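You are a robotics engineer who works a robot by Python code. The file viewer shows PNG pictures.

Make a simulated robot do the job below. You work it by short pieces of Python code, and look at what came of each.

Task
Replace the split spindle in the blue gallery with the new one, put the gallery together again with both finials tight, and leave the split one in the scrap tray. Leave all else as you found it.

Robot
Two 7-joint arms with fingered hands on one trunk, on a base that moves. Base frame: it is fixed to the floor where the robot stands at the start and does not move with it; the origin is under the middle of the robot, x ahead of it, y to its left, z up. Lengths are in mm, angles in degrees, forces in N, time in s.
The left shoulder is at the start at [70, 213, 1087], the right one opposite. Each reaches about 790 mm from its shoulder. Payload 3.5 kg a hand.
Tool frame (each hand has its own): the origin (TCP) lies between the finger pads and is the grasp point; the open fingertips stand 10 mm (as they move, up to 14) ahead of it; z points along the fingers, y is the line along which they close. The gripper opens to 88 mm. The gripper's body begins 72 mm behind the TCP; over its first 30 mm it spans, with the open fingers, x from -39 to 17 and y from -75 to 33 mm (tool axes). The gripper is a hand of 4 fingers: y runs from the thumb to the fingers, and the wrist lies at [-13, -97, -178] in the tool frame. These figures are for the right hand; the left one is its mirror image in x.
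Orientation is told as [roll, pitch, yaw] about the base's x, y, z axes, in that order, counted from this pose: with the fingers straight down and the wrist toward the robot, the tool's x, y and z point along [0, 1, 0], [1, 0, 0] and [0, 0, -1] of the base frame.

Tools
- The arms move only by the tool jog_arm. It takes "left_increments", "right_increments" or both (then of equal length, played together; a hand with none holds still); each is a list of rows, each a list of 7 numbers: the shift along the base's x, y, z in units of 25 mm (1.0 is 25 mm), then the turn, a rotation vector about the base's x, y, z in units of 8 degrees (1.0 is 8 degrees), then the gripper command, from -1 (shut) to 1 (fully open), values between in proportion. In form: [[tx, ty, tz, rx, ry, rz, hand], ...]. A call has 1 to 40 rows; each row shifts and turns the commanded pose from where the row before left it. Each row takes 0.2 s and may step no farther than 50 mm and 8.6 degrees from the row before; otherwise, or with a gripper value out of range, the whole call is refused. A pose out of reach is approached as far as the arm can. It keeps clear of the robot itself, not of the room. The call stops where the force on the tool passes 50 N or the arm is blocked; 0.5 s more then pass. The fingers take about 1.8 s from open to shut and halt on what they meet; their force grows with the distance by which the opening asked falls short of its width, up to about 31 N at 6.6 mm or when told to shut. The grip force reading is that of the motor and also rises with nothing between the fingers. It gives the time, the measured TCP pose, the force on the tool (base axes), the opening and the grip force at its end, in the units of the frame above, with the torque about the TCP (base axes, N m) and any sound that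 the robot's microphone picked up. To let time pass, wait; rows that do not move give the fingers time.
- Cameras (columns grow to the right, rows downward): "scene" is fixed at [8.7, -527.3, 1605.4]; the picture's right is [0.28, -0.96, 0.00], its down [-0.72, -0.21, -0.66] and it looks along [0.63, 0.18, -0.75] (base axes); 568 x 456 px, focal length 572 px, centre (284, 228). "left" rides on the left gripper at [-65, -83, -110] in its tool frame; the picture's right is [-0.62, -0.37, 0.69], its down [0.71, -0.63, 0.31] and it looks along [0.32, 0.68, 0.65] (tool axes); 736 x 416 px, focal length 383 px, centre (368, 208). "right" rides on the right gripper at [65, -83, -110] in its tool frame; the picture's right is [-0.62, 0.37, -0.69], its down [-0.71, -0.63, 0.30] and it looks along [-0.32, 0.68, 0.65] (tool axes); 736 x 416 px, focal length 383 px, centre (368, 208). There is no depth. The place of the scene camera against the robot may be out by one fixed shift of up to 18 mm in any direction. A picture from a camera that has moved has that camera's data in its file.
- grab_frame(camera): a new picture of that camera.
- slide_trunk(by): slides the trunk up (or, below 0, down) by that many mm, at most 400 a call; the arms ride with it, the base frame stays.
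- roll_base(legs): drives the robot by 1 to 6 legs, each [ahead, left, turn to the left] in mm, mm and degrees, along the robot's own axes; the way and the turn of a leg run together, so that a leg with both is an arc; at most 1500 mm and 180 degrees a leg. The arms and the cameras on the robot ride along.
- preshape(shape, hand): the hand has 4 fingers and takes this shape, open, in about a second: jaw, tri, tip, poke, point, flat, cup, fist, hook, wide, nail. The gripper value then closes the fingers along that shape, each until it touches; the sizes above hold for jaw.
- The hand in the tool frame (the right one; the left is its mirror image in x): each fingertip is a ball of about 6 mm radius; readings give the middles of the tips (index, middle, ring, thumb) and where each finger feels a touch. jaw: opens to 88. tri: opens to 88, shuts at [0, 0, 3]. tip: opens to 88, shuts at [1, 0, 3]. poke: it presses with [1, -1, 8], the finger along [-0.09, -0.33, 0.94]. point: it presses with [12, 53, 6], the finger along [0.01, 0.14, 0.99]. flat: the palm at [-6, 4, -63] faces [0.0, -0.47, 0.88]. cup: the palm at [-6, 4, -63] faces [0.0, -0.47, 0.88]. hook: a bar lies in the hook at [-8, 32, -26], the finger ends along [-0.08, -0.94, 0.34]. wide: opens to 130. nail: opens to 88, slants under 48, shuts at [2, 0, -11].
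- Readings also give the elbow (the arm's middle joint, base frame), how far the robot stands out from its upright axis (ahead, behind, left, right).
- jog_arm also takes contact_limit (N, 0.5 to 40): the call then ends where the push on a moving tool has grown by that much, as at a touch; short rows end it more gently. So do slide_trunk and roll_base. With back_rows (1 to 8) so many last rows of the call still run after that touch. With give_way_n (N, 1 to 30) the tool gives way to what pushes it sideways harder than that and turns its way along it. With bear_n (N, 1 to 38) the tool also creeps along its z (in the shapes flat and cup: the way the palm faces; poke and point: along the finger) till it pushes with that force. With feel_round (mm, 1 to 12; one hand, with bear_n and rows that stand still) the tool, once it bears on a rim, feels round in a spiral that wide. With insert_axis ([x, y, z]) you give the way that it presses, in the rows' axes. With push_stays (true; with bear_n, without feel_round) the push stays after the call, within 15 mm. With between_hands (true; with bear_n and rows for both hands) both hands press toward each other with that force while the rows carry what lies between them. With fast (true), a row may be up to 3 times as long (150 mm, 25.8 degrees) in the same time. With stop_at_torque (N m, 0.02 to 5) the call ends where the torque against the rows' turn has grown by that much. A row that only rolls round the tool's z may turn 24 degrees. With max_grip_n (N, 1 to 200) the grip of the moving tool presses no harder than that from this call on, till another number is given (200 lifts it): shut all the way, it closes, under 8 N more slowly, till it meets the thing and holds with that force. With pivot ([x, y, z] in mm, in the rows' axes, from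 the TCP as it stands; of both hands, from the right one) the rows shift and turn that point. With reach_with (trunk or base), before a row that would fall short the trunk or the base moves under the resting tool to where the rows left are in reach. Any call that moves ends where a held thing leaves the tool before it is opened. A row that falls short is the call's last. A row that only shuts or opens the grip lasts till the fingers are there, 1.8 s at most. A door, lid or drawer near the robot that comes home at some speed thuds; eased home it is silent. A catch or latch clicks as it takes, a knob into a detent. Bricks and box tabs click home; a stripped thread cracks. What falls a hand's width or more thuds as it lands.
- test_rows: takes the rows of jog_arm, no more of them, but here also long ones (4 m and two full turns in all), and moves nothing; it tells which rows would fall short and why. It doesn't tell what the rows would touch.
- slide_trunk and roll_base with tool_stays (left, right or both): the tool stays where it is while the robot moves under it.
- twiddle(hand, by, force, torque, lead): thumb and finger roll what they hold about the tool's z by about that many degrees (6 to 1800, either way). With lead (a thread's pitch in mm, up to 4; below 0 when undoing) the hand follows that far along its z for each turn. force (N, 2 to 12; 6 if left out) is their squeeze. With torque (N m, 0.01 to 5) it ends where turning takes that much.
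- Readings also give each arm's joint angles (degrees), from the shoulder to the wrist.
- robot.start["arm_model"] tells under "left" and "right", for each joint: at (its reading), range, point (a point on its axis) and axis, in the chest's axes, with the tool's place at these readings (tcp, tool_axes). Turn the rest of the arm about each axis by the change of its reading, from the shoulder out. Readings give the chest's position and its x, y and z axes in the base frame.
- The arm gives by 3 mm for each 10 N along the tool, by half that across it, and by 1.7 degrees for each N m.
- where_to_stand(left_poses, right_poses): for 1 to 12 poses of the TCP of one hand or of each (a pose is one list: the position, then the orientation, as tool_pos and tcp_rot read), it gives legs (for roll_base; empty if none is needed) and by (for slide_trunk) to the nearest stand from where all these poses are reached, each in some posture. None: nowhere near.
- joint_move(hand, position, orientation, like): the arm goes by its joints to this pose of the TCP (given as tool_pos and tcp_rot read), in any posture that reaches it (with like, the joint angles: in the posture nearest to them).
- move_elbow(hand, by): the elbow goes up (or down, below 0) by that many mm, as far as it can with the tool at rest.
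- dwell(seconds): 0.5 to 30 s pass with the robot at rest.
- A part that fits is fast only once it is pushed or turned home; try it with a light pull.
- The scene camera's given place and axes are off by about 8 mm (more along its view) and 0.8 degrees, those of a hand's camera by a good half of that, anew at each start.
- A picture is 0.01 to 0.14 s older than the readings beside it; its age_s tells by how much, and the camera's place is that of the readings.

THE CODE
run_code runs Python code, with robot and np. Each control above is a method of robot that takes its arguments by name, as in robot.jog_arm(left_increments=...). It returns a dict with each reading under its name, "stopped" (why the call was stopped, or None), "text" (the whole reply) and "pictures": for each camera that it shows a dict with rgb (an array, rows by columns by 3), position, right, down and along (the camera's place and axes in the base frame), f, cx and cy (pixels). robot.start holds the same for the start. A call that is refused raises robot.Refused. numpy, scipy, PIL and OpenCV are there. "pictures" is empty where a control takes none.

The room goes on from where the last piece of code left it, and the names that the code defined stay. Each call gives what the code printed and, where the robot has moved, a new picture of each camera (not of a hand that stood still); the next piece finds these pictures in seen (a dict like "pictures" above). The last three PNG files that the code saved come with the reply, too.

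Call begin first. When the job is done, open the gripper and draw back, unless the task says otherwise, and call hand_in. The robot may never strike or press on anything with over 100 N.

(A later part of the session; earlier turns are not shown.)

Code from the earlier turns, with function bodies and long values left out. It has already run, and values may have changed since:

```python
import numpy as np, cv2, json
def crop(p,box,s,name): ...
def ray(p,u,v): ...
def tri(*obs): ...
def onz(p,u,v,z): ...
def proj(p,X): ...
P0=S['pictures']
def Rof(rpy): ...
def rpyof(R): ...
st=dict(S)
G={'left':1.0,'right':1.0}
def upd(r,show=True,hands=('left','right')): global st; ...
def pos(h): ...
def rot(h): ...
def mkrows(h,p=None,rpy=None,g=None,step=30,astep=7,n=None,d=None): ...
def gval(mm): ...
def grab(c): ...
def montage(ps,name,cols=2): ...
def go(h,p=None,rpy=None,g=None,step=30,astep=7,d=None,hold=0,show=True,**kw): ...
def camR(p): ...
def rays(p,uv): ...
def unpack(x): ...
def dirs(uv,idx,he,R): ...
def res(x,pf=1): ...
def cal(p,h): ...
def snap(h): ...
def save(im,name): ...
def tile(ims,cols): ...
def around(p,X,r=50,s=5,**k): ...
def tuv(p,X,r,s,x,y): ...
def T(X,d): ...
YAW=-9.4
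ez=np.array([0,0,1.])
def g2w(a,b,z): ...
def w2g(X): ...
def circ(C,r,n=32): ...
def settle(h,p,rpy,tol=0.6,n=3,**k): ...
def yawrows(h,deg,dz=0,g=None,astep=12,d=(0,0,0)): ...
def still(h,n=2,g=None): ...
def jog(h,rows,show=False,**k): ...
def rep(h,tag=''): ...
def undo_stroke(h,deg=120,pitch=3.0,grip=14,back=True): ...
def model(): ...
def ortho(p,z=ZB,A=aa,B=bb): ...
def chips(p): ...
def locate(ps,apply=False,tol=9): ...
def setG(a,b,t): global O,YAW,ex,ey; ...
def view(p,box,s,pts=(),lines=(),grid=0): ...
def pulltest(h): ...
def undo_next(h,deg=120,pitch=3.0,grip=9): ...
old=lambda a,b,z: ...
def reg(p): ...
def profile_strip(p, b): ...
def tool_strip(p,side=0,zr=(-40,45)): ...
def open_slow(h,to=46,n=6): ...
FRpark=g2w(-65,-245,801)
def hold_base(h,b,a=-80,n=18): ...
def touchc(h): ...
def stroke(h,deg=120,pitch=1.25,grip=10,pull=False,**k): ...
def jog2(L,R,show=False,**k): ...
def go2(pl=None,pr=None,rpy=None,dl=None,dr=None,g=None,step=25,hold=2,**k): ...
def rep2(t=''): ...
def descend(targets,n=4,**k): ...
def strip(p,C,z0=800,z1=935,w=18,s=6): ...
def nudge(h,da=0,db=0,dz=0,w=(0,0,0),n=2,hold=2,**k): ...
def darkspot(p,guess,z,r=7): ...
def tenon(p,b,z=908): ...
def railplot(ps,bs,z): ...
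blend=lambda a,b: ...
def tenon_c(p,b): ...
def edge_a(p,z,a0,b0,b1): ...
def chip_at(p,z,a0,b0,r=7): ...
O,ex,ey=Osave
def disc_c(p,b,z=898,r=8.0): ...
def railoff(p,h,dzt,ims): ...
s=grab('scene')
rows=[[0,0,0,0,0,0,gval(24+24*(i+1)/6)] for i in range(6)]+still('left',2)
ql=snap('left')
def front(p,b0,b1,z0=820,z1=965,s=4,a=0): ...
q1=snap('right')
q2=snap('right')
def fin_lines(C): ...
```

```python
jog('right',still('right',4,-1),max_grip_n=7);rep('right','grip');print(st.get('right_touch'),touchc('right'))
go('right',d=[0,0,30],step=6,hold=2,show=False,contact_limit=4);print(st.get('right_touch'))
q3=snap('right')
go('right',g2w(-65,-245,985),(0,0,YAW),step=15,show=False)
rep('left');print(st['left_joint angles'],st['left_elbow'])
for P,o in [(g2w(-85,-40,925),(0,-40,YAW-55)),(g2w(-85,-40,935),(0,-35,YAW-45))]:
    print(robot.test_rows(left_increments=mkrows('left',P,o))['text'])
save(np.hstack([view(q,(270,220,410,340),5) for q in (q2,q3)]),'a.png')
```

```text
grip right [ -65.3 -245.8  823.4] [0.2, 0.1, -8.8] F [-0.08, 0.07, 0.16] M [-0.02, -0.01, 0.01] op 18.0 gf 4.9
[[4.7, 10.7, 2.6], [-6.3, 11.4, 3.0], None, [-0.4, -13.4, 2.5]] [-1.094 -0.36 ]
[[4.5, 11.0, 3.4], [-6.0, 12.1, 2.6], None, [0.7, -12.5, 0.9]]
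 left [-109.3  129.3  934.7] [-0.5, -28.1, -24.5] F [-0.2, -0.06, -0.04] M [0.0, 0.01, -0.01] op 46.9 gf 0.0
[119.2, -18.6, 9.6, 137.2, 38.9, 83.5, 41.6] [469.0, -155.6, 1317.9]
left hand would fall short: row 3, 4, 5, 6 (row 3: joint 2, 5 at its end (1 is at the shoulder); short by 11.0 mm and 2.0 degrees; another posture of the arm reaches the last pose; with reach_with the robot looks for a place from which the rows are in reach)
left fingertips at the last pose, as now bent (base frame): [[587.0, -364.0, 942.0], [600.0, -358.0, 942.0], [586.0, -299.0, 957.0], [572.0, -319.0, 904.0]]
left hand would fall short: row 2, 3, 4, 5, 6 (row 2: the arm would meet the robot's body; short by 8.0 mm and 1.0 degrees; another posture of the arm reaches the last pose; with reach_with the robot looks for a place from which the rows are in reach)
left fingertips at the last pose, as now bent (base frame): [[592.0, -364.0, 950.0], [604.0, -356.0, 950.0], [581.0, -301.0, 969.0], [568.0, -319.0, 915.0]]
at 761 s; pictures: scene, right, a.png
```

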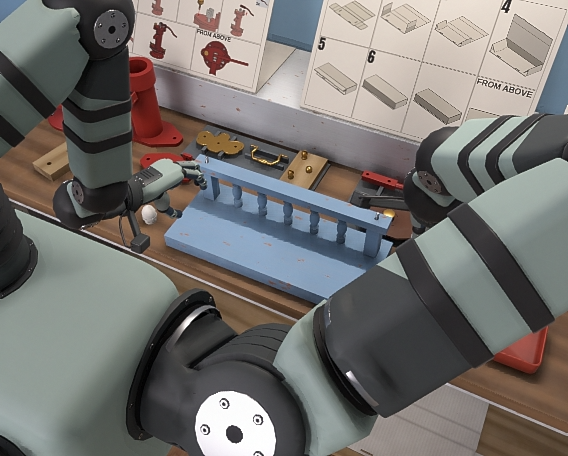

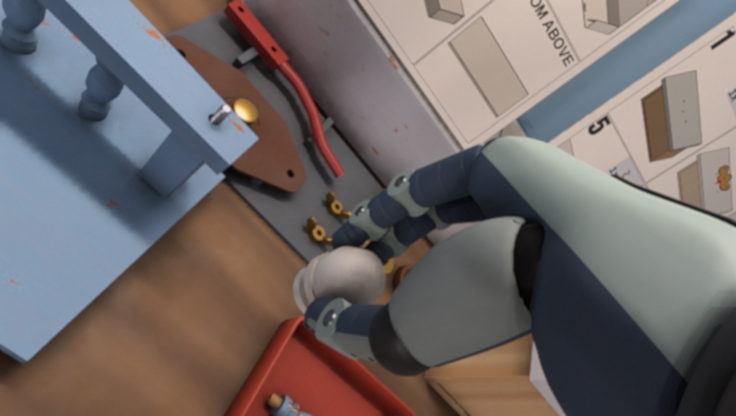

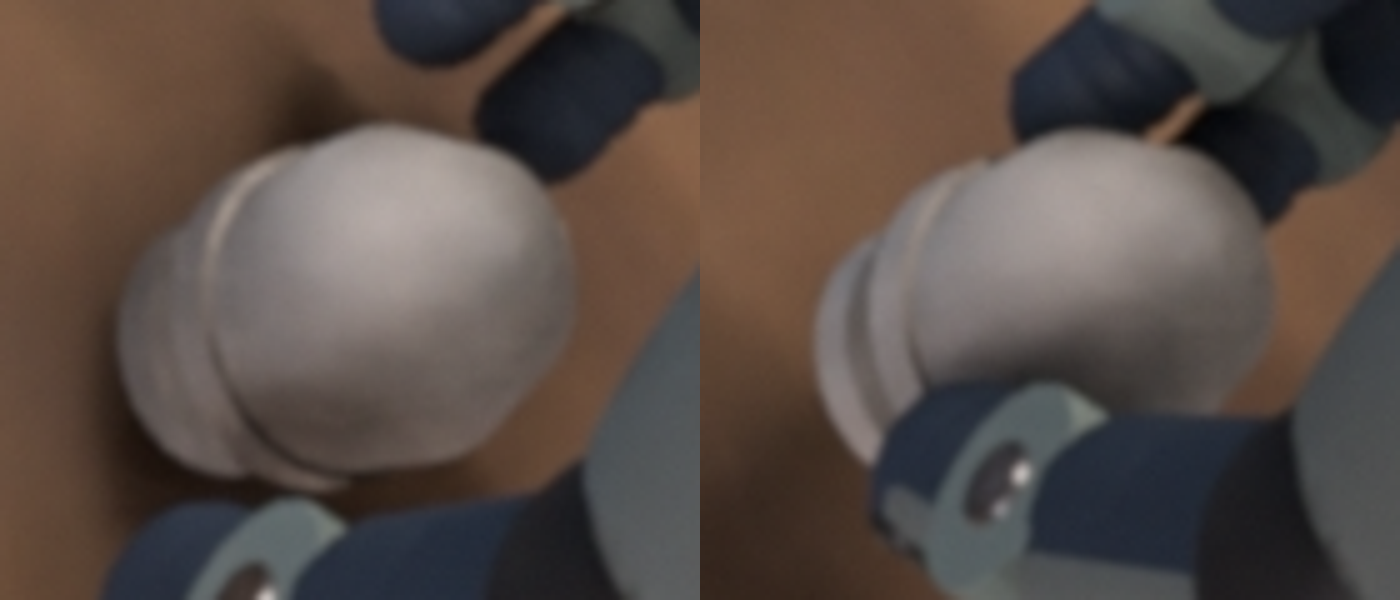

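```python
go('left',g2w(-80,140,985),(0,-28,YAW-45),step=15,show=False);print(st['left_joint angles'],st['left_elbow'])
r=robot.move_elbow(hand='left',by=-60);upd(r,False);print(st['left_joint angles'],st['left_elbow'])
for P,o in [(g2w(-85,-40,925),(0,-40,YAW-55)),(g2w(-85,-40,935),(0,-35,YAW-45))]:
    print(robot.test_rows(left_increments=mkrows('left',P,o))['text'])
```

```text
SHORT [('left hand out of reach, approached as far as the arm can', "row 2 (row 2: the arm would meet the robot's body; short by 6.0 mm and 3.0 degrees)")]
[111.0, -22.9, 3.6, 134.7, 82.4, 93.8, 86.2] [472.7, -176.3, 1276.5]
[110.9, -22.7, 3.5, 134.6, 82.3, 93.9, 86.0] [472.8, -172.4, 1279.2]
left hand would fall short: row 1, 2, 3, 4, 5, 6 (row 1: the arm would meet the robot's body; short by 19.0 mm and 4.0 degrees; another posture of the arm reaches the last pose; with reach_with the robot looks for a place from which the rows are in reach)
left fingertips at the last pose, as now bent (base frame): [[587.0, -365.0, 942.0], [600.0, -358.0, 942.0], [587.0, -299.0, 956.0], [573.0, -319.0, 904.0]]
left hand would fall short: row 1, 2, 3, 4, 5, 6 (row 1: the arm would meet the robot's body; short by 28.0 mm and 3.0 degrees; another posture of the arm reaches the last pose; with reach_with the robot looks for a place from which the rows are in reach)
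left fingertips at the last pose, as now bent (base frame): [[593.0, -365.0, 950.0], [604.0, -356.0, 950.0], [581.0, -301.0, 969.0], [569.0, -320.0, 915.0]]
at 762 s; pictures: scene, left
```

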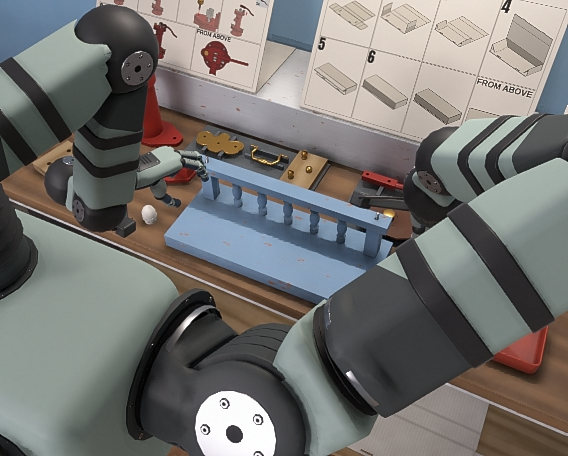

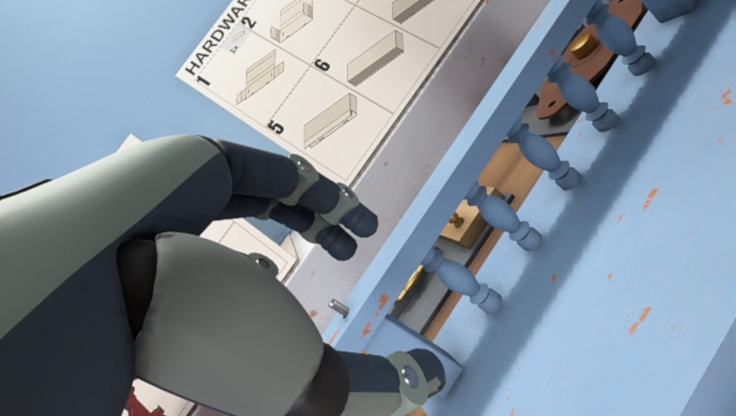

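```python
rep('left')
for P,o in [(g2w(-60,170,1040),(0,-10,YAW+10)),(g2w(-40,170,1060),(0,0,YAW)),(g2w(-40,200,1060),(0,-25,YAW+10))]:
    t=robot.test_rows(left_increments=mkrows('left',P,o,step=15))['text'];print(t)
    if 'fall short' not in t:
        go('left',P,o,step=15,show=False,hold=2);break
rep('left');print(st['left_joint angles'],st['left_elbow'])
```

```text
left [-100.5  133.   949.7] [-0.4, -27.7, -33.1] F [-0.2, -0.06, -0.04] M [0.02, -0.03, 0.05] op 47.0 gf 0.1
left hand would fall short: row 1, 2, 3, 4, 5, 6, 7, 8 (row 1: joint 2, 5 at its end (1 is at the shoulder); short by 14.0 mm and 5.0 degrees; another posture of the arm reaches the last pose; with reach_with the robot looks for a place from which the rows are in reach)
left fingertips at the last pose, as now bent (base frame): [[670.0, -142.0, 1043.0], [670.0, -128.0, 1043.0], [625.0, -115.0, 1084.0], [610.0, -136.0, 1033.0]]
left hand would fall short: row 1, 2, 3, 4, 5, 6, 7, 8, 9 (row 1: joint 2, 5 at its end (1 is at the shoulder); short by 15.0 mm and 4.0 degrees; another posture of the arm reaches the last pose; with reach_with the robot looks for a place from which the rows are in reach)
left fingertips at the last pose, as now bent (base frame): [[688.0, -150.0, 1058.0], [691.0, -137.0, 1058.0], [657.0, -117.0, 1107.0], [629.0, -134.0, 1058.0]]
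left hand would fall short: row 1, 2, 3, 4, 5, 6, 7, 8, 9, 10 (row 1: the arm would meet the robot's body; short by 14.0 mm and 3.0 degrees; another posture of the arm reaches the last pose; with reach_with the robot looks for a place from which the rows are in reach)
left fingertips at the last pose, as now bent (base frame): [[693.0, -115.0, 1070.0], [692.0, -101.0, 1070.0], [639.0, -88.0, 1099.0], [637.0, -109.0, 1045.0]]
 left [-100.5  133.   949.7] [-0.4, -27.7, -33.1] F [-0.2, -0.06, -0.04] M [0.02, -0.03, 0.05] op 47.0 gf 0.1
[110.9, -22.7, 3.5, 134.6, 82.3, 93.9, 86.0] [472.8, -172.4, 1279.2]
at 762 s; pictures: scene
```

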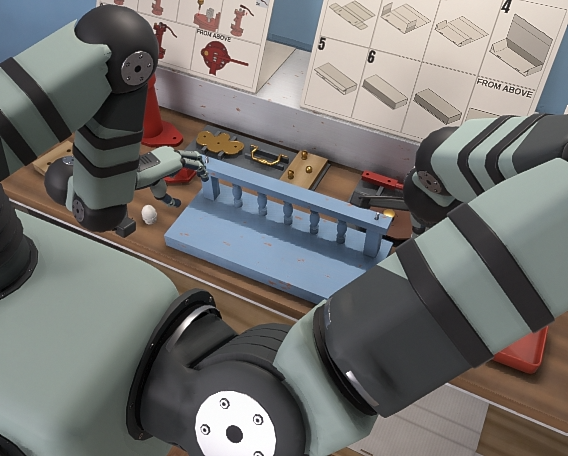

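```python
c={'up':[0,0,.4,0,0,0],'down':[0,0,-.4,0,0,0],'fwd':[.4,0,0,0,0,0],'back':[-.4,0,0,0,0,0],'left':[0,.4,0,0,0,0],'right':[0,-.4,0,0,0,0],'yaw+':[0,0,0,0,0,.5],'pitch+':[0,0,0,0,.5,0],'roll+':[0,0,0,.5,0,0],'roll-':[0,0,0,-.5,0,0],'yaw+left':[0,.4,0,0,0,.5]}
for k,v in c.items():
    t=robot.test_rows(left_increments=[v+[G['left']]]*5)['text'];print(k,':',t.split('\n')[0][:130])
```

```text
up : left hand would fall short: row 1, 2, 3, 4, 5 (row 1: the arm would meet the robot's body; short by 9.0 mm and 0.0 degrees; anothe
down : every row is in reach
fwd : left hand would fall short: row 1, 2, 3, 4, 5 (row 1: joint 2, 5 at its end (1 is at the shoulder); short by 10.0 mm and 0.0 degre
back : left hand would fall short: row 5 (row 5: joint 4 at its end (1 is at the shoulder); short by 6.0 mm and 0.0 degrees; the last pos
left : every row is in reach
right : left hand would fall short: row 1, 2, 3, 4, 5 (row 1: the arm would meet the robot's body; short by 10.0 mm and 0.0 degrees; anoth
yaw+ : every row is in reach
pitch+ : left hand would fall short: row 1, 2, 3, 4, 5 (row 1: joint 2, 5 at its end (1 is at the shoulder); short by 0.0 mm and 4.0 degree
roll+ : left hand would fall short: row 1, 2, 3, 4, 5 (row 1: joint 2, 5 at its end (1 is at the shoulder); short by 0.0 mm and 4.0 degree
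roll- : every row is in reach
yaw+left : every row is in reach
at 762 s; pictures: scene
```

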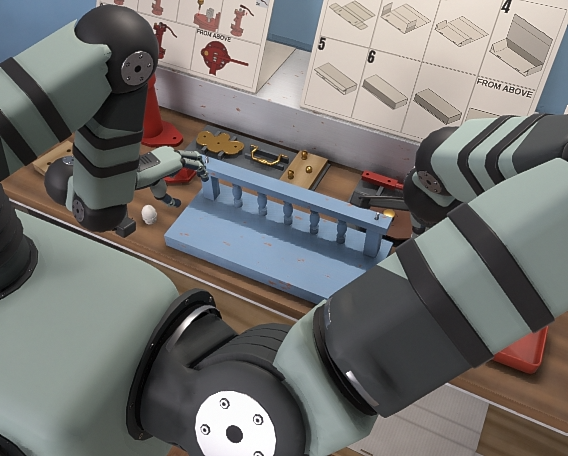

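```python
def safe(h,P,o,**k):
    t=robot.test_rows(**{h+'_increments':mkrows(h,P,o,step=15)})['text']
    if 'fall short' in t: print(t.split('\n')[0]);return False
    go(h,P,o,step=15,show=False,hold=2,**k);print(h,np.round(w2g(pos(h))),st[h+'_tcp_rot'],st[h+'_joint angles'],st[h+'_elbow']);return True
safe('left',g2w(-100,230,955),(0,-28,YAW))
safe('left',g2w(-90,260,990),(0,-5,YAW))
safe('left',g2w(-60,240,1030),(0,0,YAW-40))
```

```text
left [-99. 231. 956.] [-0.1, -28.0, -9.2] [119.1, 5.6, 13.5, 140.1, 62.9, 81.9, 50.1] [501.9, -42.7, 1323.9]
left hand would fall short: row 1, 2, 3, 4 (row 1: the arm can't take that pose from this posture; short by 9.0 mm and 5.0 degrees; another posture of the arm reaches the last pose; with reach_with the robot looks for a place from which the rows are in reach)
left hand would fall short: row 1, 2, 3, 4, 5, 6, 7 (row 1: the arm can't take that pose from this posture; short by 10.0 mm and 6.0 degrees; another posture of the arm reaches the last pose; with reach_with the robot looks for a place from which the rows are in reach)
at 764 s; pictures: scene, left
```

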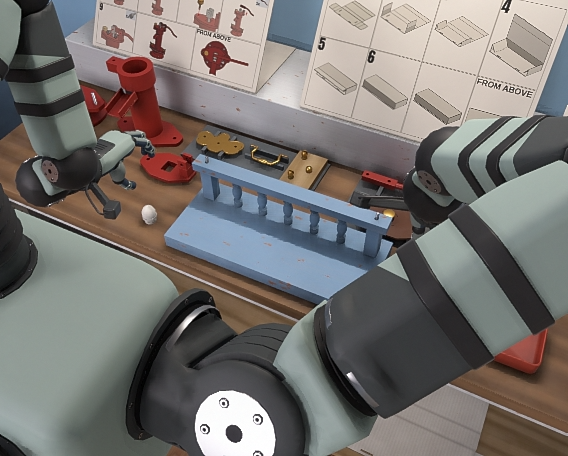

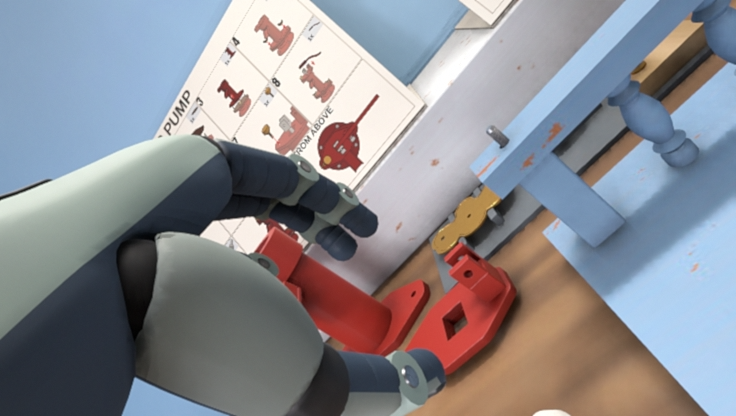

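```python
c['up+left']=[0,.3,.4,0,0,0];c['up+yaw']=[0,0,.4,0,0,.5];c['pitch+yaw']=[0,0,0,0,.4,.4];c['pitch+roll-']=[0,0,0,-.4,.4,0]
for k,v in c.items():
    t=robot.test_rows(left_increments=[v+[G['left']]]*8)['text'];print(k,':',t.split('\n')[0][:130])
```

```text
up : left hand would fall short: row 4, 5, 6, 7, 8 (row 4: joint 4, 5 at its end (1 is at the shoulder); short by 4.0 mm and 0.0 degree
down : every row is in reach
fwd : left hand would fall short: row 3, 4, 5, 6, 7, 8 (row 3: joint 2 at its end (1 is at the shoulder); short by 11.0 mm and 0.0 degre
back : left hand would fall short: row 3, 4, 5, 6, 7, 8 (row 3: joint 4 at its end (1 is at the shoulder); short by 9.0 mm and 0.0 degree
left : every row is in reach
right : every row is in reach
yaw+ : every row is in reach
pitch+ : left hand would fall short: row 2, 3, 4, 5, 6, 7, 8 (row 2: the arm can't take that pose from this posture; short by 0.0 mm and 3.
roll+ : every row is in reach
roll- : every row is in reach
yaw+left : every row is in reach
up+left : left hand would fall short: row 4, 5, 6, 7, 8 (row 4: joint 4 at its end (1 is at the shoulder); short by 4.0 mm and 0.0 degrees; 
up+yaw : left hand would fall short: row 1, 2, 3, 4, 5, 6 (row 1: the arm can't take that pose from this posture; short by 5.0 mm and 2.0 d
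pitch+yaw : every row is in reach
pitch+roll- : left hand would fall short: row 3, 4, 5, 6, 7, 8 (row 3: the arm would meet the robot's body; short by 0.0 mm and 5.0 degrees; ano
at 764 s; pictures: scene
```

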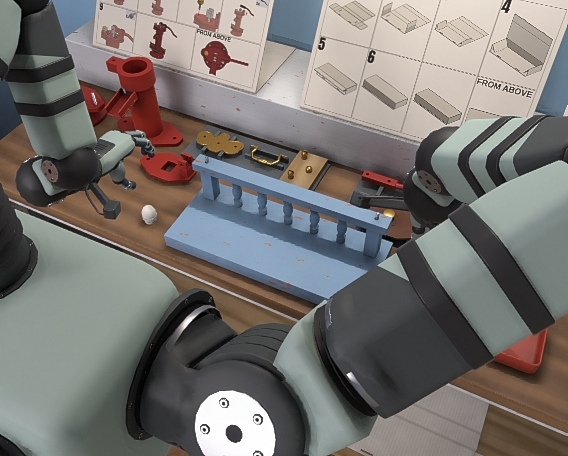

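```python
jog('left',[[0,0,0,0,.4,.4,G['left']]]*8+still('left',2));rep('left');print(st['left_joint angles'],st['left_elbow'])
safe('left',g2w(-80,230,990),(0,0,YAW+10))
safe('left',g2w(-60,220,1020),(0,0,YAW-45))
for P,o in [(g2w(-85,-40,925),(0,-40,YAW-55)),(g2w(-85,-40,935),(0,-35,YAW-45))]:
    print(robot.test_rows(left_increments=mkrows('left',P,o))['text'].split('\n')[0])
```

```text
left [-100.3  230.6  956.4] [1.8, -2.9, 16.5] F [0.01, 0.23, -0.04] M [-0.01, 0.01, -0.02] op 47.0 gf 0.1
[138.5, -1.4, 14.7, 131.7, 34.5, 23.6, 39.5] [440.7, -66.1, 1406.3]
left [-79. 231. 989.] [0.0, 0.0, 1.0] [146.4, 11.8, 9.9, 129.1, 20.1, 19.1, 6.5] [421.1, 6.6, 1430.0]
left [ -61.  220. 1018.] [0.0, 0.0, -53.7] [147.2, 29.2, 3.1, 114.4, -6.7, -11.9, -60.9] [415.8, 93.4, 1408.0]
every row is in reach
every row is in reach
at 771 s; pictures: scene, left
```

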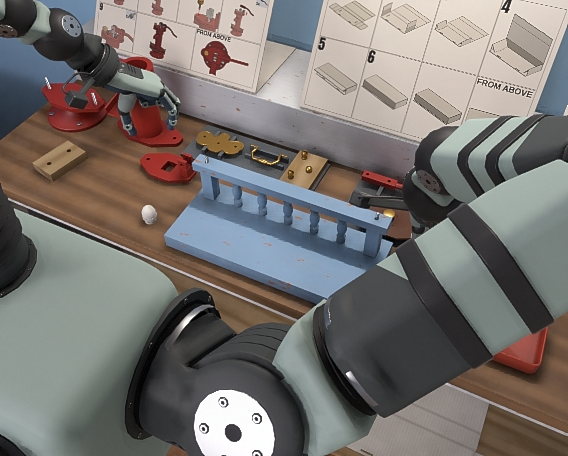

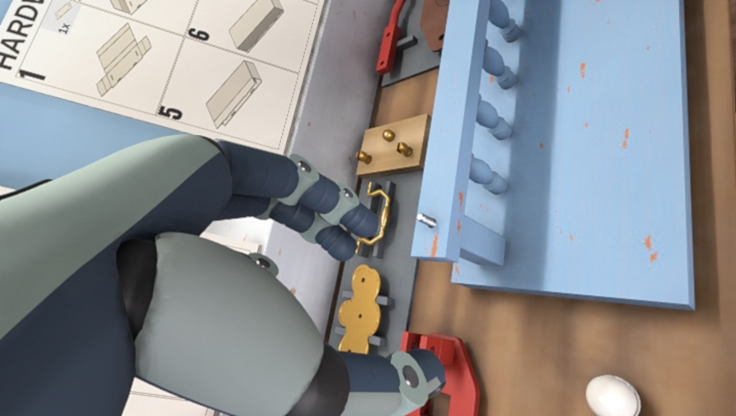

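```python
def hold_base(h,a,b,psi,n=18):
    go(h,g2w(a,b,1000),(0,0,YAW+psi),g=gval(25),step=20,show=False)
    go(h,g2w(a,b,850),(0,0,YAW+psi),hold=2,step=12,show=False,contact_limit=4)
    if st['stopped']: return
    jog(h,[[0,0,-1/25,0,0,0,G[h]]]*20,contact_limit=2);rep(h)
    jog(h,still(h,8),bear_n=n,push_stays=True);rep(h,'holding')
hold_base('left',-88,5,-72)
safe('right',g2w(0,-162,985),(0,0,65))
descend({'right':g2w(0.5,-162,958)},n=3,contact_limit=2);rep('right')
pl=snap('left');pr=snap('right');locate(pl);locate(pr)
C=g2w(0,-162,0)
save(np.hstack([strip(q,C,890,985,22,9) for q in (pl,pr)]),'a.png')
```

```text
!! stopped stopped in row 13 (left hand): the force on the tool changed by as much as was asked; the commanded pose now lies on the row's line, as far along as the tool got
 left [-86.4   5.  838.5] [0.0, 0.1, -80.7] F [-0.02, 0.3, 0.34] M [0.07, 0.02, 0.03] op 25.8 gf 0.1
holding left [-86.    2.3 837.9] [-0.1, -0.9, -80.7] F [-0.61, -0.09, 15.49] M [-0.04, 0.08, -0.03] op 23.8 gf 0.0
right [   1. -162.  985.] [0.1, 0.1, 64.8] [122.6, 29.9, 25.9, 85.6, 1.0, -36.8, -85.9] [376.2, -610.1, 1324.1]
right estimated at [   0.4 -162.3  958.2]
 right [   0.  -163.1  958.8] [0.1, 0.1, 64.8] F [-0.25, -0.15, 0.01] M [0.01, -0.03, 0.0] op 18.7 gf 4.5
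gallery shift a,b,deg [-0.095  1.157  0.08 ] n 6 res 0.08
gallery shift a,b,deg [ 0.253 -1.398 -0.031] n 5 res 0.17
at 793 s; pictures: scene, right, left, a.png
```

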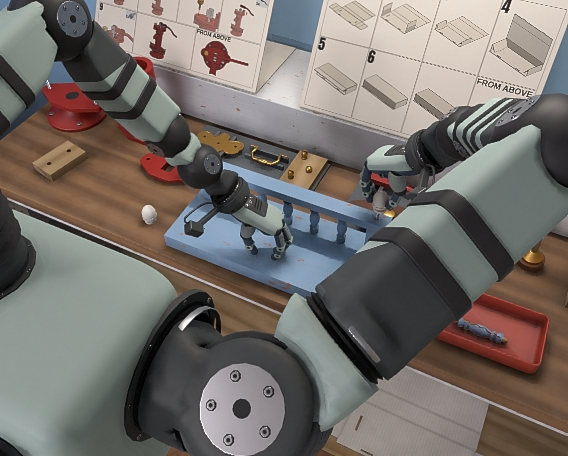

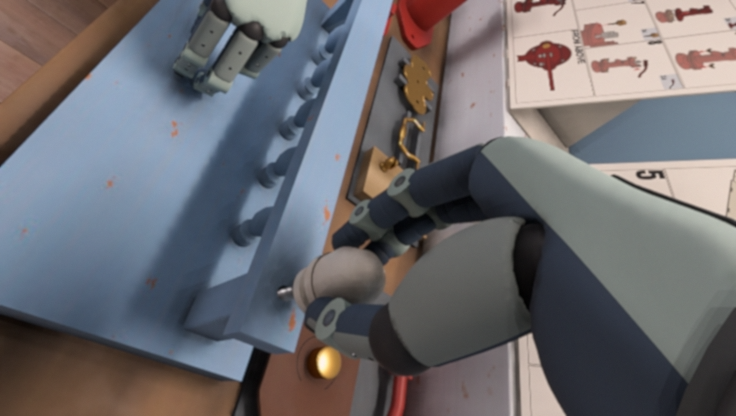

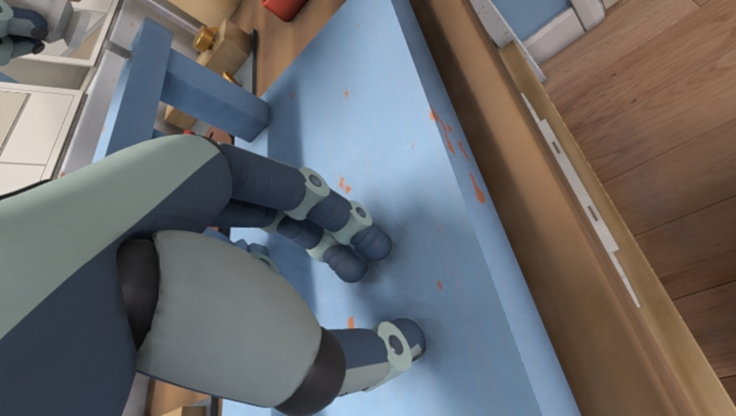

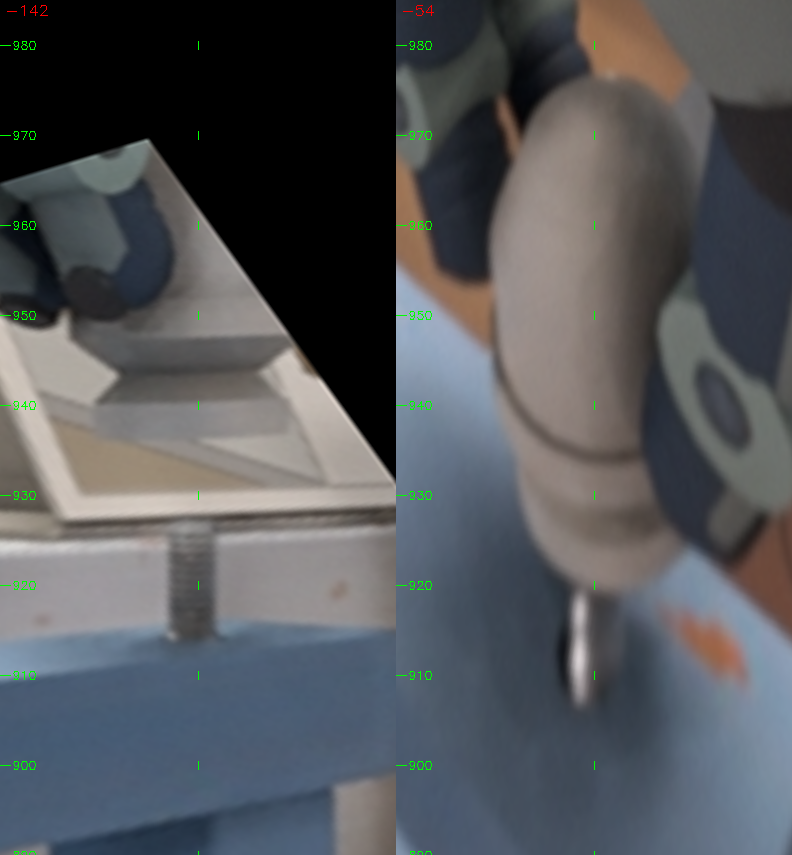

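```python
nudge('right',-0.8,1.1,-7.5,n=4);rep('right')
pl=snap('left');pr=snap('right')
save(np.hstack([strip(q,C,890,985,22,9) for q in (pl,pr)]),'a.png')
```

```text
right [  -0.2 -161.7  951.7] [0.1, 0.1, 64.8] F [-0.05, 0.52, -0.28] M [0.0, 0.0, 0.03] op 18.7 gf 4.9
at 795 s; pictures: scene, right, a.png
```

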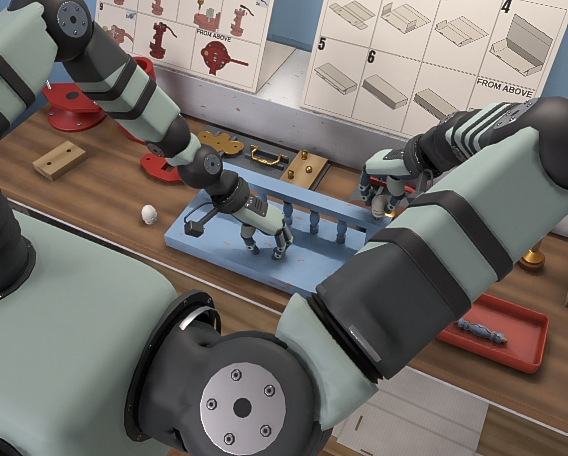

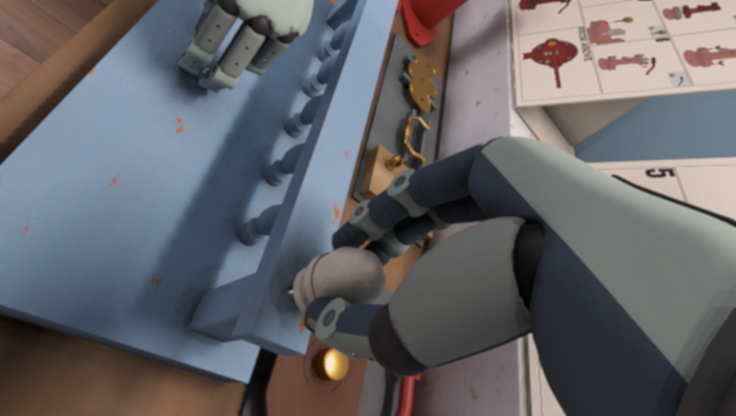

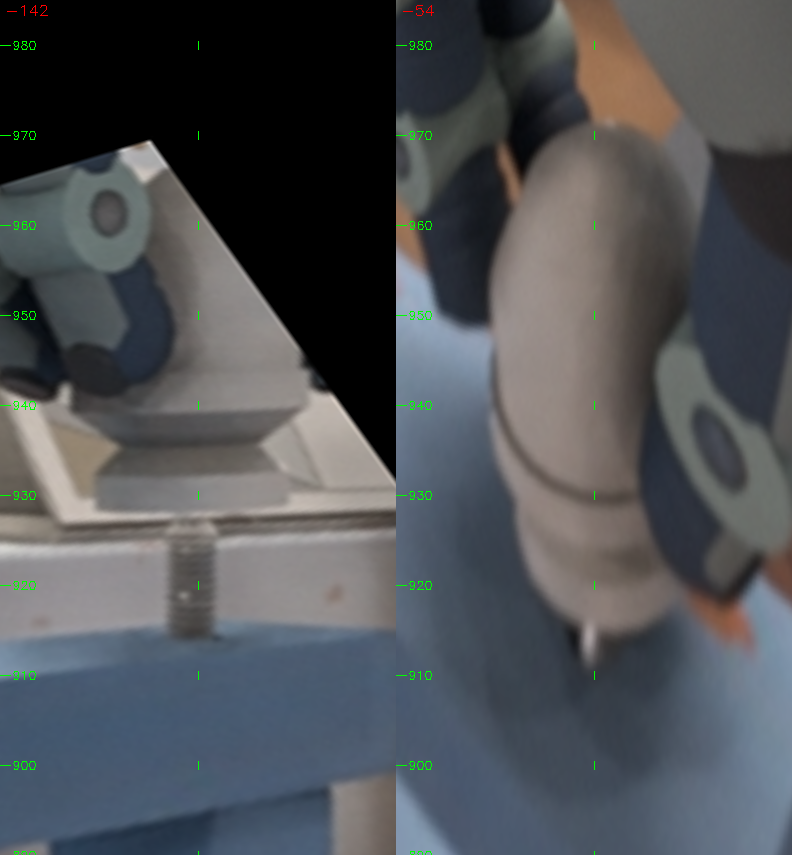

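```python
nudge('right',-0.1,0.2,-12,n=18,contact_limit=2)
jog('right',still('right',3));rep('right');print(st.get('right_touch'))
pl=snap('left');pr=snap('right')
save(np.hstack([strip(q,C,890,985,22,9) for q in (pl,pr)]),'a.png')
```

```text
!! stopped stopped in row 17 (right hand): the force on the tool changed by as much as was asked; the commanded pose now lies on the row's line, as far along as the tool got
 right [  -2.2 -160.6  939.2] [0.1, 0.0, 64.8] F [0.01, 0.72, -0.89] M [-0.05, -0.01, 0.02] op 19.1 gf 4.5
[[5.4, 10.3, 1.5], [-6.7, 10.7, 3.1], None, [-1.8, -12.8, 2.4]]
at 800 s; pictures: scene, right, a.png
```

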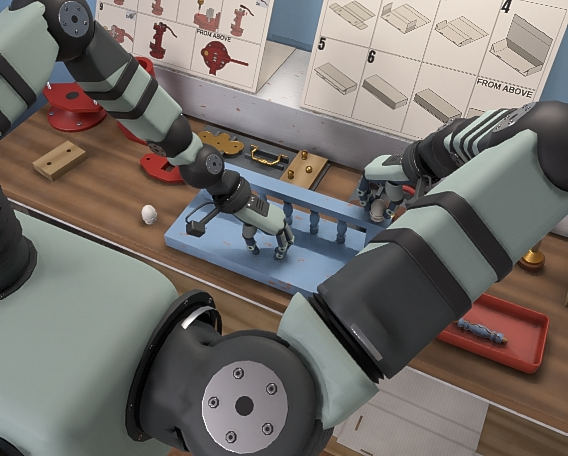

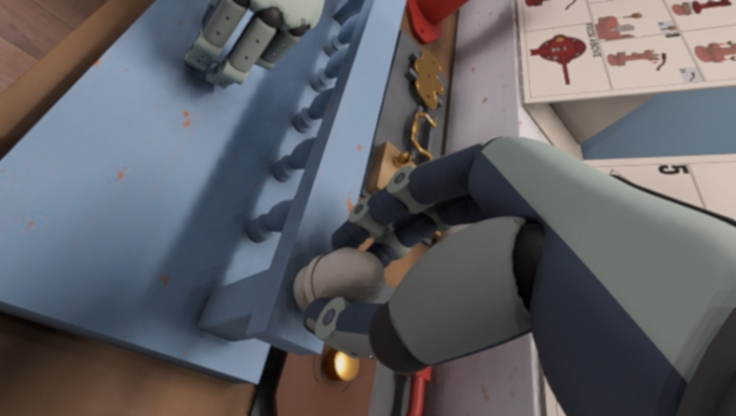

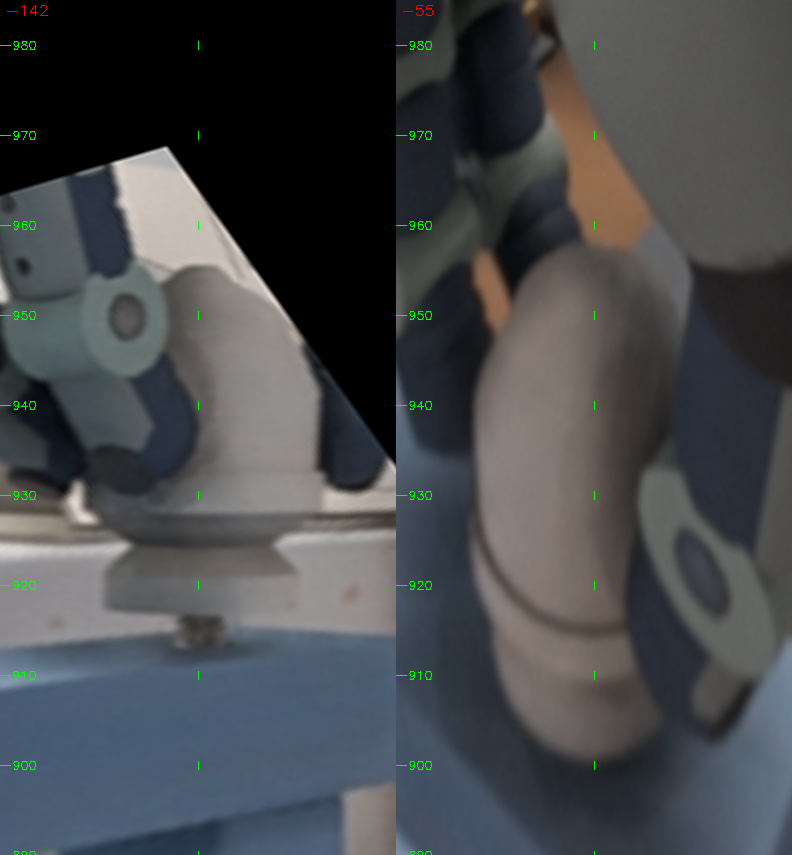

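```python
def tighten(h,deg=120,pitch=1.1,grip=9,first=False,tq=0.12,push=0.0):
    if not first:
        jog(h,still(h,1,gval(40)))
        jog(h,yawrows(h,deg,astep=8)+still(h,1))
    jog(h,still(h,3,-1),max_grip_n=grip);c0=touchc(h);R0_=rot(h)
    jog(h,yawrows(h,-deg,dz=-pitch*deg/360-push,astep=6)+still(h,3),stop_at_torque=tq);s=st['stopped'];c1=touchc(h)
    w=lambda c,R: None if c is None else np.round((R[:,:2]@c)[:2],1)
    rep(h,'turned');print('    centre at grip',w(c0,R0_),'at end',w(c1,rot(h)))
    return s
gaps=[]
def gapshot(h,C): 
    q=snap(h);gaps.append(strip(q,C,903,945,17,8));return q
gapshot('left',C)
s=tighten('right',first=True,push=0.8);gapshot('left',C);onR=120
for i in range(3):
    if s: break
    s=tighten('right');onR+=120;gapshot('left',C)
save(tile(gaps,5),'a.png')
```

```text
turned right [   1.2 -160.8  940.6] [0.2, -0.3, -55.6] F [4.77, -1.56, 2.21] M [-0.01, -0.02, -0.02] op 19.0 gf 9.2
    centre at grip [ 1.2 -0.9] at end [-1.  -0.8]
turned right [   0.5 -160.7  938. ] [0.0, 0.1, -55.5] F [2.63, -2.31, 0.09] M [-0.04, -0.02, 0.02] op 18.3 gf 9.0
    centre at grip [ 1.2 -1.1] at end [-0. -1.]
turned right [  -0.3 -161.2  938.1] [0.0, -0.1, -55.3] F [1.29, -2.73, -0.17] M [0.01, -0.01, -0.02] op 17.5 gf 9.0
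    centre at grip [-0.2 -1.1] at end [0.5 0.4]
turned right [   0.6 -161.3  938.8] [0.0, -0.1, -55.0] F [0.4, -2.24, 0.39] M [-0.05, 0.01, 0.05] op 17.4 gf 8.8
    centre at grip [ 0.7 -0.1] at end [ 0.1 -1.2]
at 846 s; pictures: scene, right, a.png
```

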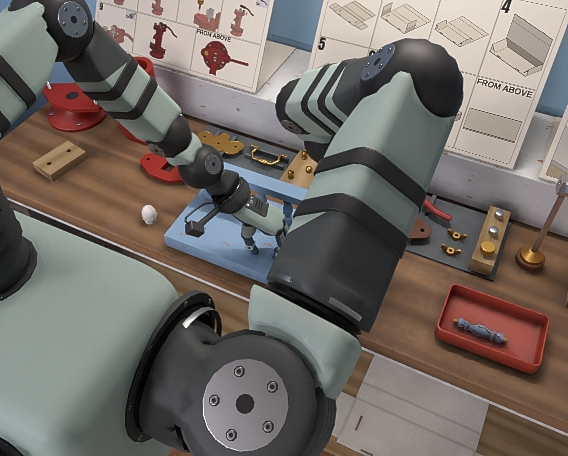

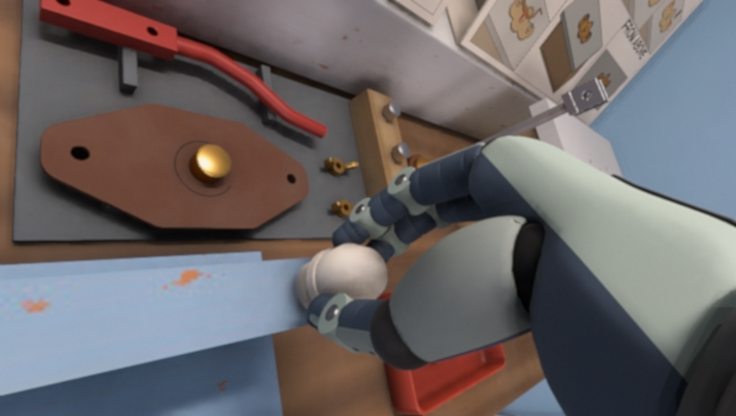

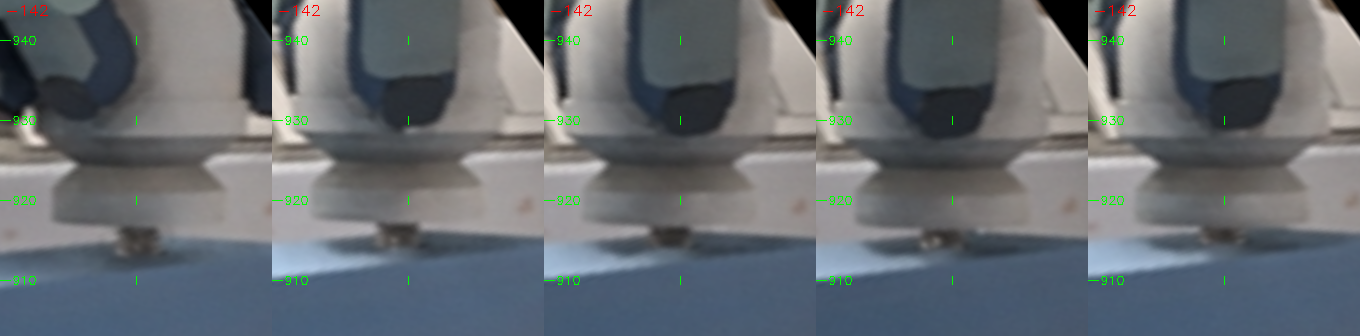

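```python
nudge('right',0.3,-0.7,0,n=1,hold=1)
for i in range(6):
    s=tighten('right');onR+=120;gapshot('left',C)
    if s: break
print(onR);save(tile(gaps[5:],6),'a.png')
```

```text
turned right [  -0.8 -161.   938.5] [-0.1, 0.2, -54.8] F [0.45, -0.89, 0.08] M [0.01, 0.03, 0.01] op 18.2 gf 8.7
    centre at grip [1.6 0.3] at end [-0.2 -0.7]
turned right [  -1.1 -160.8  939. ] [-0.1, 0.3, -55.0] F [1.59, -0.91, 0.21] M [-0.03, -0.03, 0.04] op 19.3 gf 8.9
    centre at grip [0.6 0.3] at end [ 1.1 -0. ]
turned right [  -0.5 -161.8  938.2] [0.1, 0.2, -54.8] F [0.86, -1.47, 0.23] M [-0.02, -0.02, 0.04] op 16.5 gf 9.0
    centre at grip [-0.6 -0.4] at end [0.2 0.5]
turned right [  -0.7 -162.4  939.5] [0.1, -0.3, -54.8] F [1.13, -1.4, -0.17] M [-0.01, -0.01, 0.02] op 17.2 gf 9.1
    centre at grip [-0.2 -0.3] at end [1.  1.1]
turned right [  -0.7 -161.6  938. ] [0.0, -0.2, -55.4] F [2.97, -1.61, 0.06] M [-0.01, -0.02, 0.05] op 19.2 gf 9.3
    centre at grip [-1.1  0.4] at end [-0.  -0.1]
turned right [   0.6 -162.8  938.2] [0.0, 0.2, -55.2] F [0.96, -2.21, 0.6] M [-0.03, 0.03, 0.03] op 18.4 gf 8.9
    centre at grip [-0.1 -0. ] at end [-0.7  0.7]
1200
at 922 s; pictures: scene, a.png
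```

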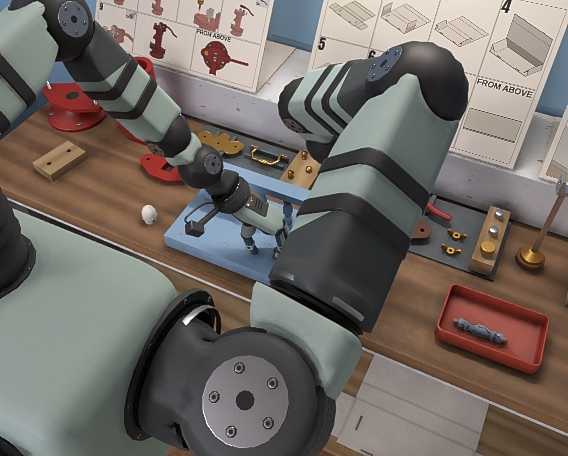

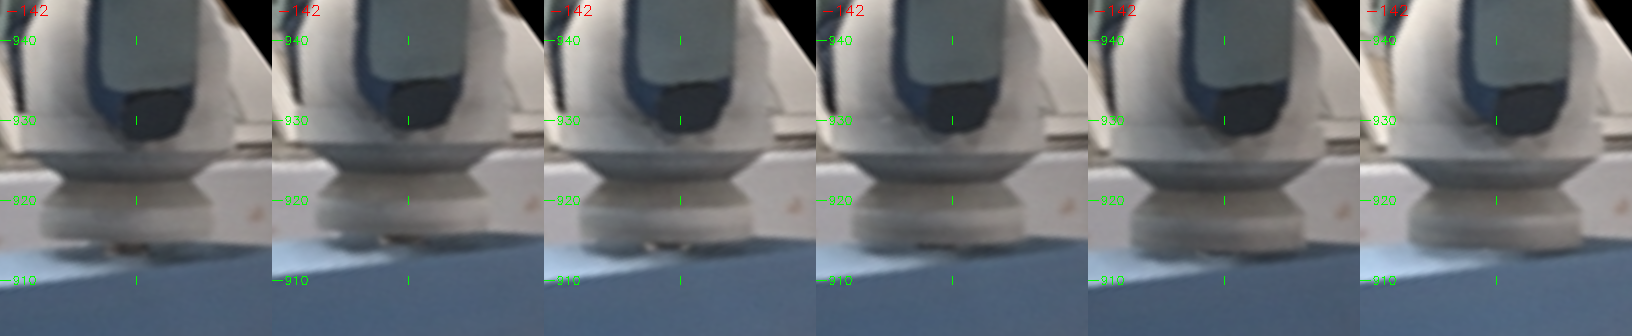

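```python
jog('right',still('right',1,gval(40)));nudge('right',0,0,-2.5,n=1,hold=1)
for i in range(4):
    s=tighten('right',grip=12,tq=0.1);onR+=120;gapshot('left',C)
    if s: break
print(onR,st['right_tcp_rot']);save(tile(gaps[10:],6),'a.png')
```

```text
turned right [  -0.7 -161.   936.4] [-0.1, 0.0, -55.0] F [-0.06, -1.48, -0.17] M [-0.01, -0.02, 0.05] op 18.4 gf 12.0
    centre at grip [-0.2  0.6] at end [ 0.1 -0.4]
turned right [  -2.1 -162.   936.2] [-0.2, -0.1, -55.1] F [-0.92, 0.25, -0.08] M [0.0, -0.04, 0.04] op 19.2 gf 11.9
    centre at grip [-1.   0.4] at end [1.2 0.2]
  !! stopped stopped in row 12 (right hand): the torque grew by the amount asked; the commanded pose is now the measured one
turned right [   0.  -161.8  936.3] [-0.2, -0.1, -2.9] F [0.35, 0.74, 0.08] M [0.03, -0.04, 0.04] op 18.4 gf 11.9
    centre at grip [-0.6 -0.1] at end [0.2 0.2]
1560 [-0.2, -0.1, -2.9]
at 959 s; pictures: scene, right, left, a.png
```

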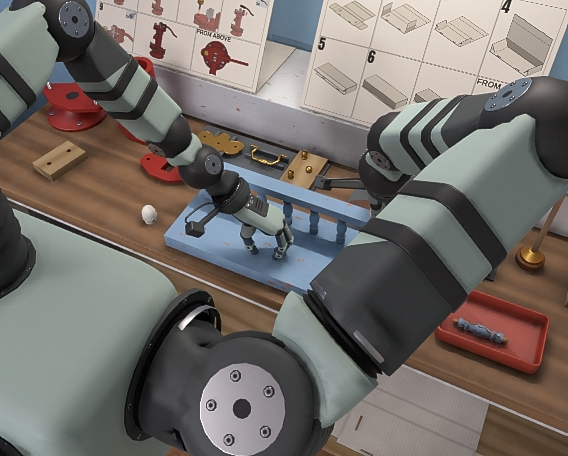

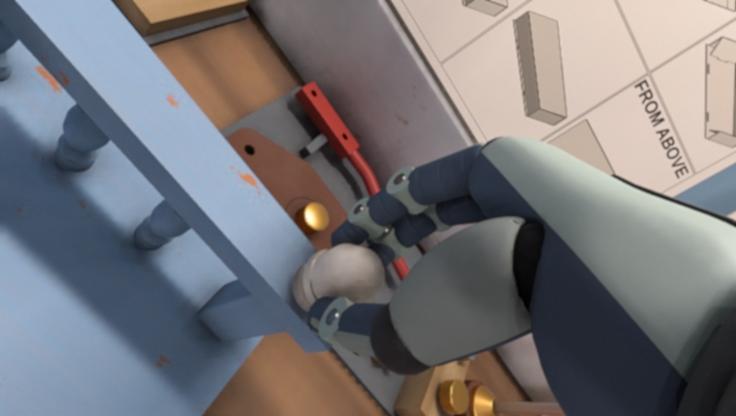

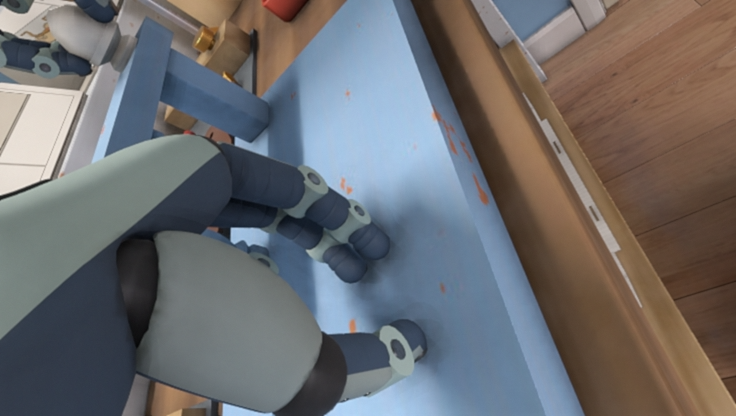

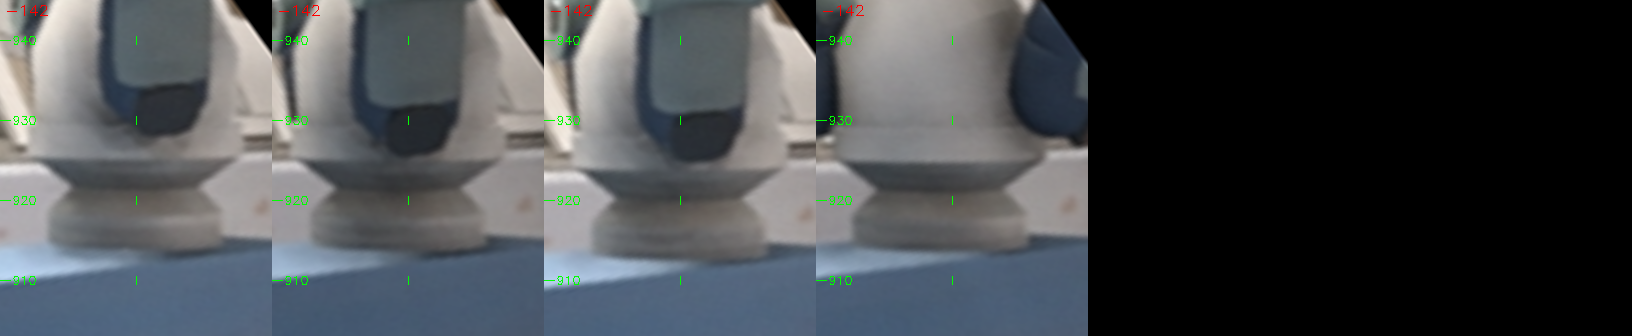

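```python
def snug(h,grip=18,lim=0.2,n=10,step=3):
    jog(h,still(h,3,-1),max_grip_n=grip)
    for i in range(n):
        jog(h,yawrows(h,-step,astep=1.5)+still(h,2))
        m=st[h+'_moment'][2];t=st.get(h+'_touch')
        print(st[h+'_tcp_rot'][2],'Mz',m,'F',st[h+'_mean force'],'gf',st[h+'_grasp_force'],[None if x is None else x[:2] for x in t] if t else None)
        if m>lim or st['stopped']: break
snug('right')
```

```text
-5.8 Mz 0.1 F [0.6, -0.41, 0.15] gf 18.8 [[7.0, 11.0], [-5.9, 10.3], None, [-0.4, -12.4]]
-8.8 Mz 0.12 F [0.05, -0.69, 0.03] gf 17.7 [[5.9, 11.0], [-6.7, 10.7], None, [-0.6, -13.5]]
-11.8 Mz 0.12 F [0.38, -1.34, -0.09] gf 18.1 [[5.7, 10.7], [-5.8, 11.0], None, [0.2, -12.4]]
-14.8 Mz 0.16 F [0.7, -1.21, 0.49] gf 17.4 [[5.5, 11.2], [-6.3, 11.2], None, [-0.8, -12.8]]
-17.7 Mz 0.16 F [-0.09, -1.26, 0.1] gf 18.0 [[6.2, 10.8], [-5.9, 11.6], None, [-0.2, -12.9]]
-20.6 Mz 0.16 F [-0.22, -1.28, 0.09] gf 17.3 [[6.5, 10.5], [-5.4, 10.7], None, [0.2, -13.5]]
-23.7 Mz 0.2 F [0.85, -1.13, -0.01] gf 17.9 [[6.0, 11.1], [-6.5, 11.0], None, [-1.0, -13.0]]
-26.9 Mz 0.13 F [0.21, -0.76, -0.06] gf 17.7 [[5.7, 10.3], [-6.3, 10.9], None, [0.1, -12.9]]
-29.7 Mz 0.24 F [0.32, -1.38, 0.26] gf 18.3 [[6.0, 11.4], [-6.0, 11.9], None, [-0.2, -12.4]]
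at 970 s; pictures: scene, right
```

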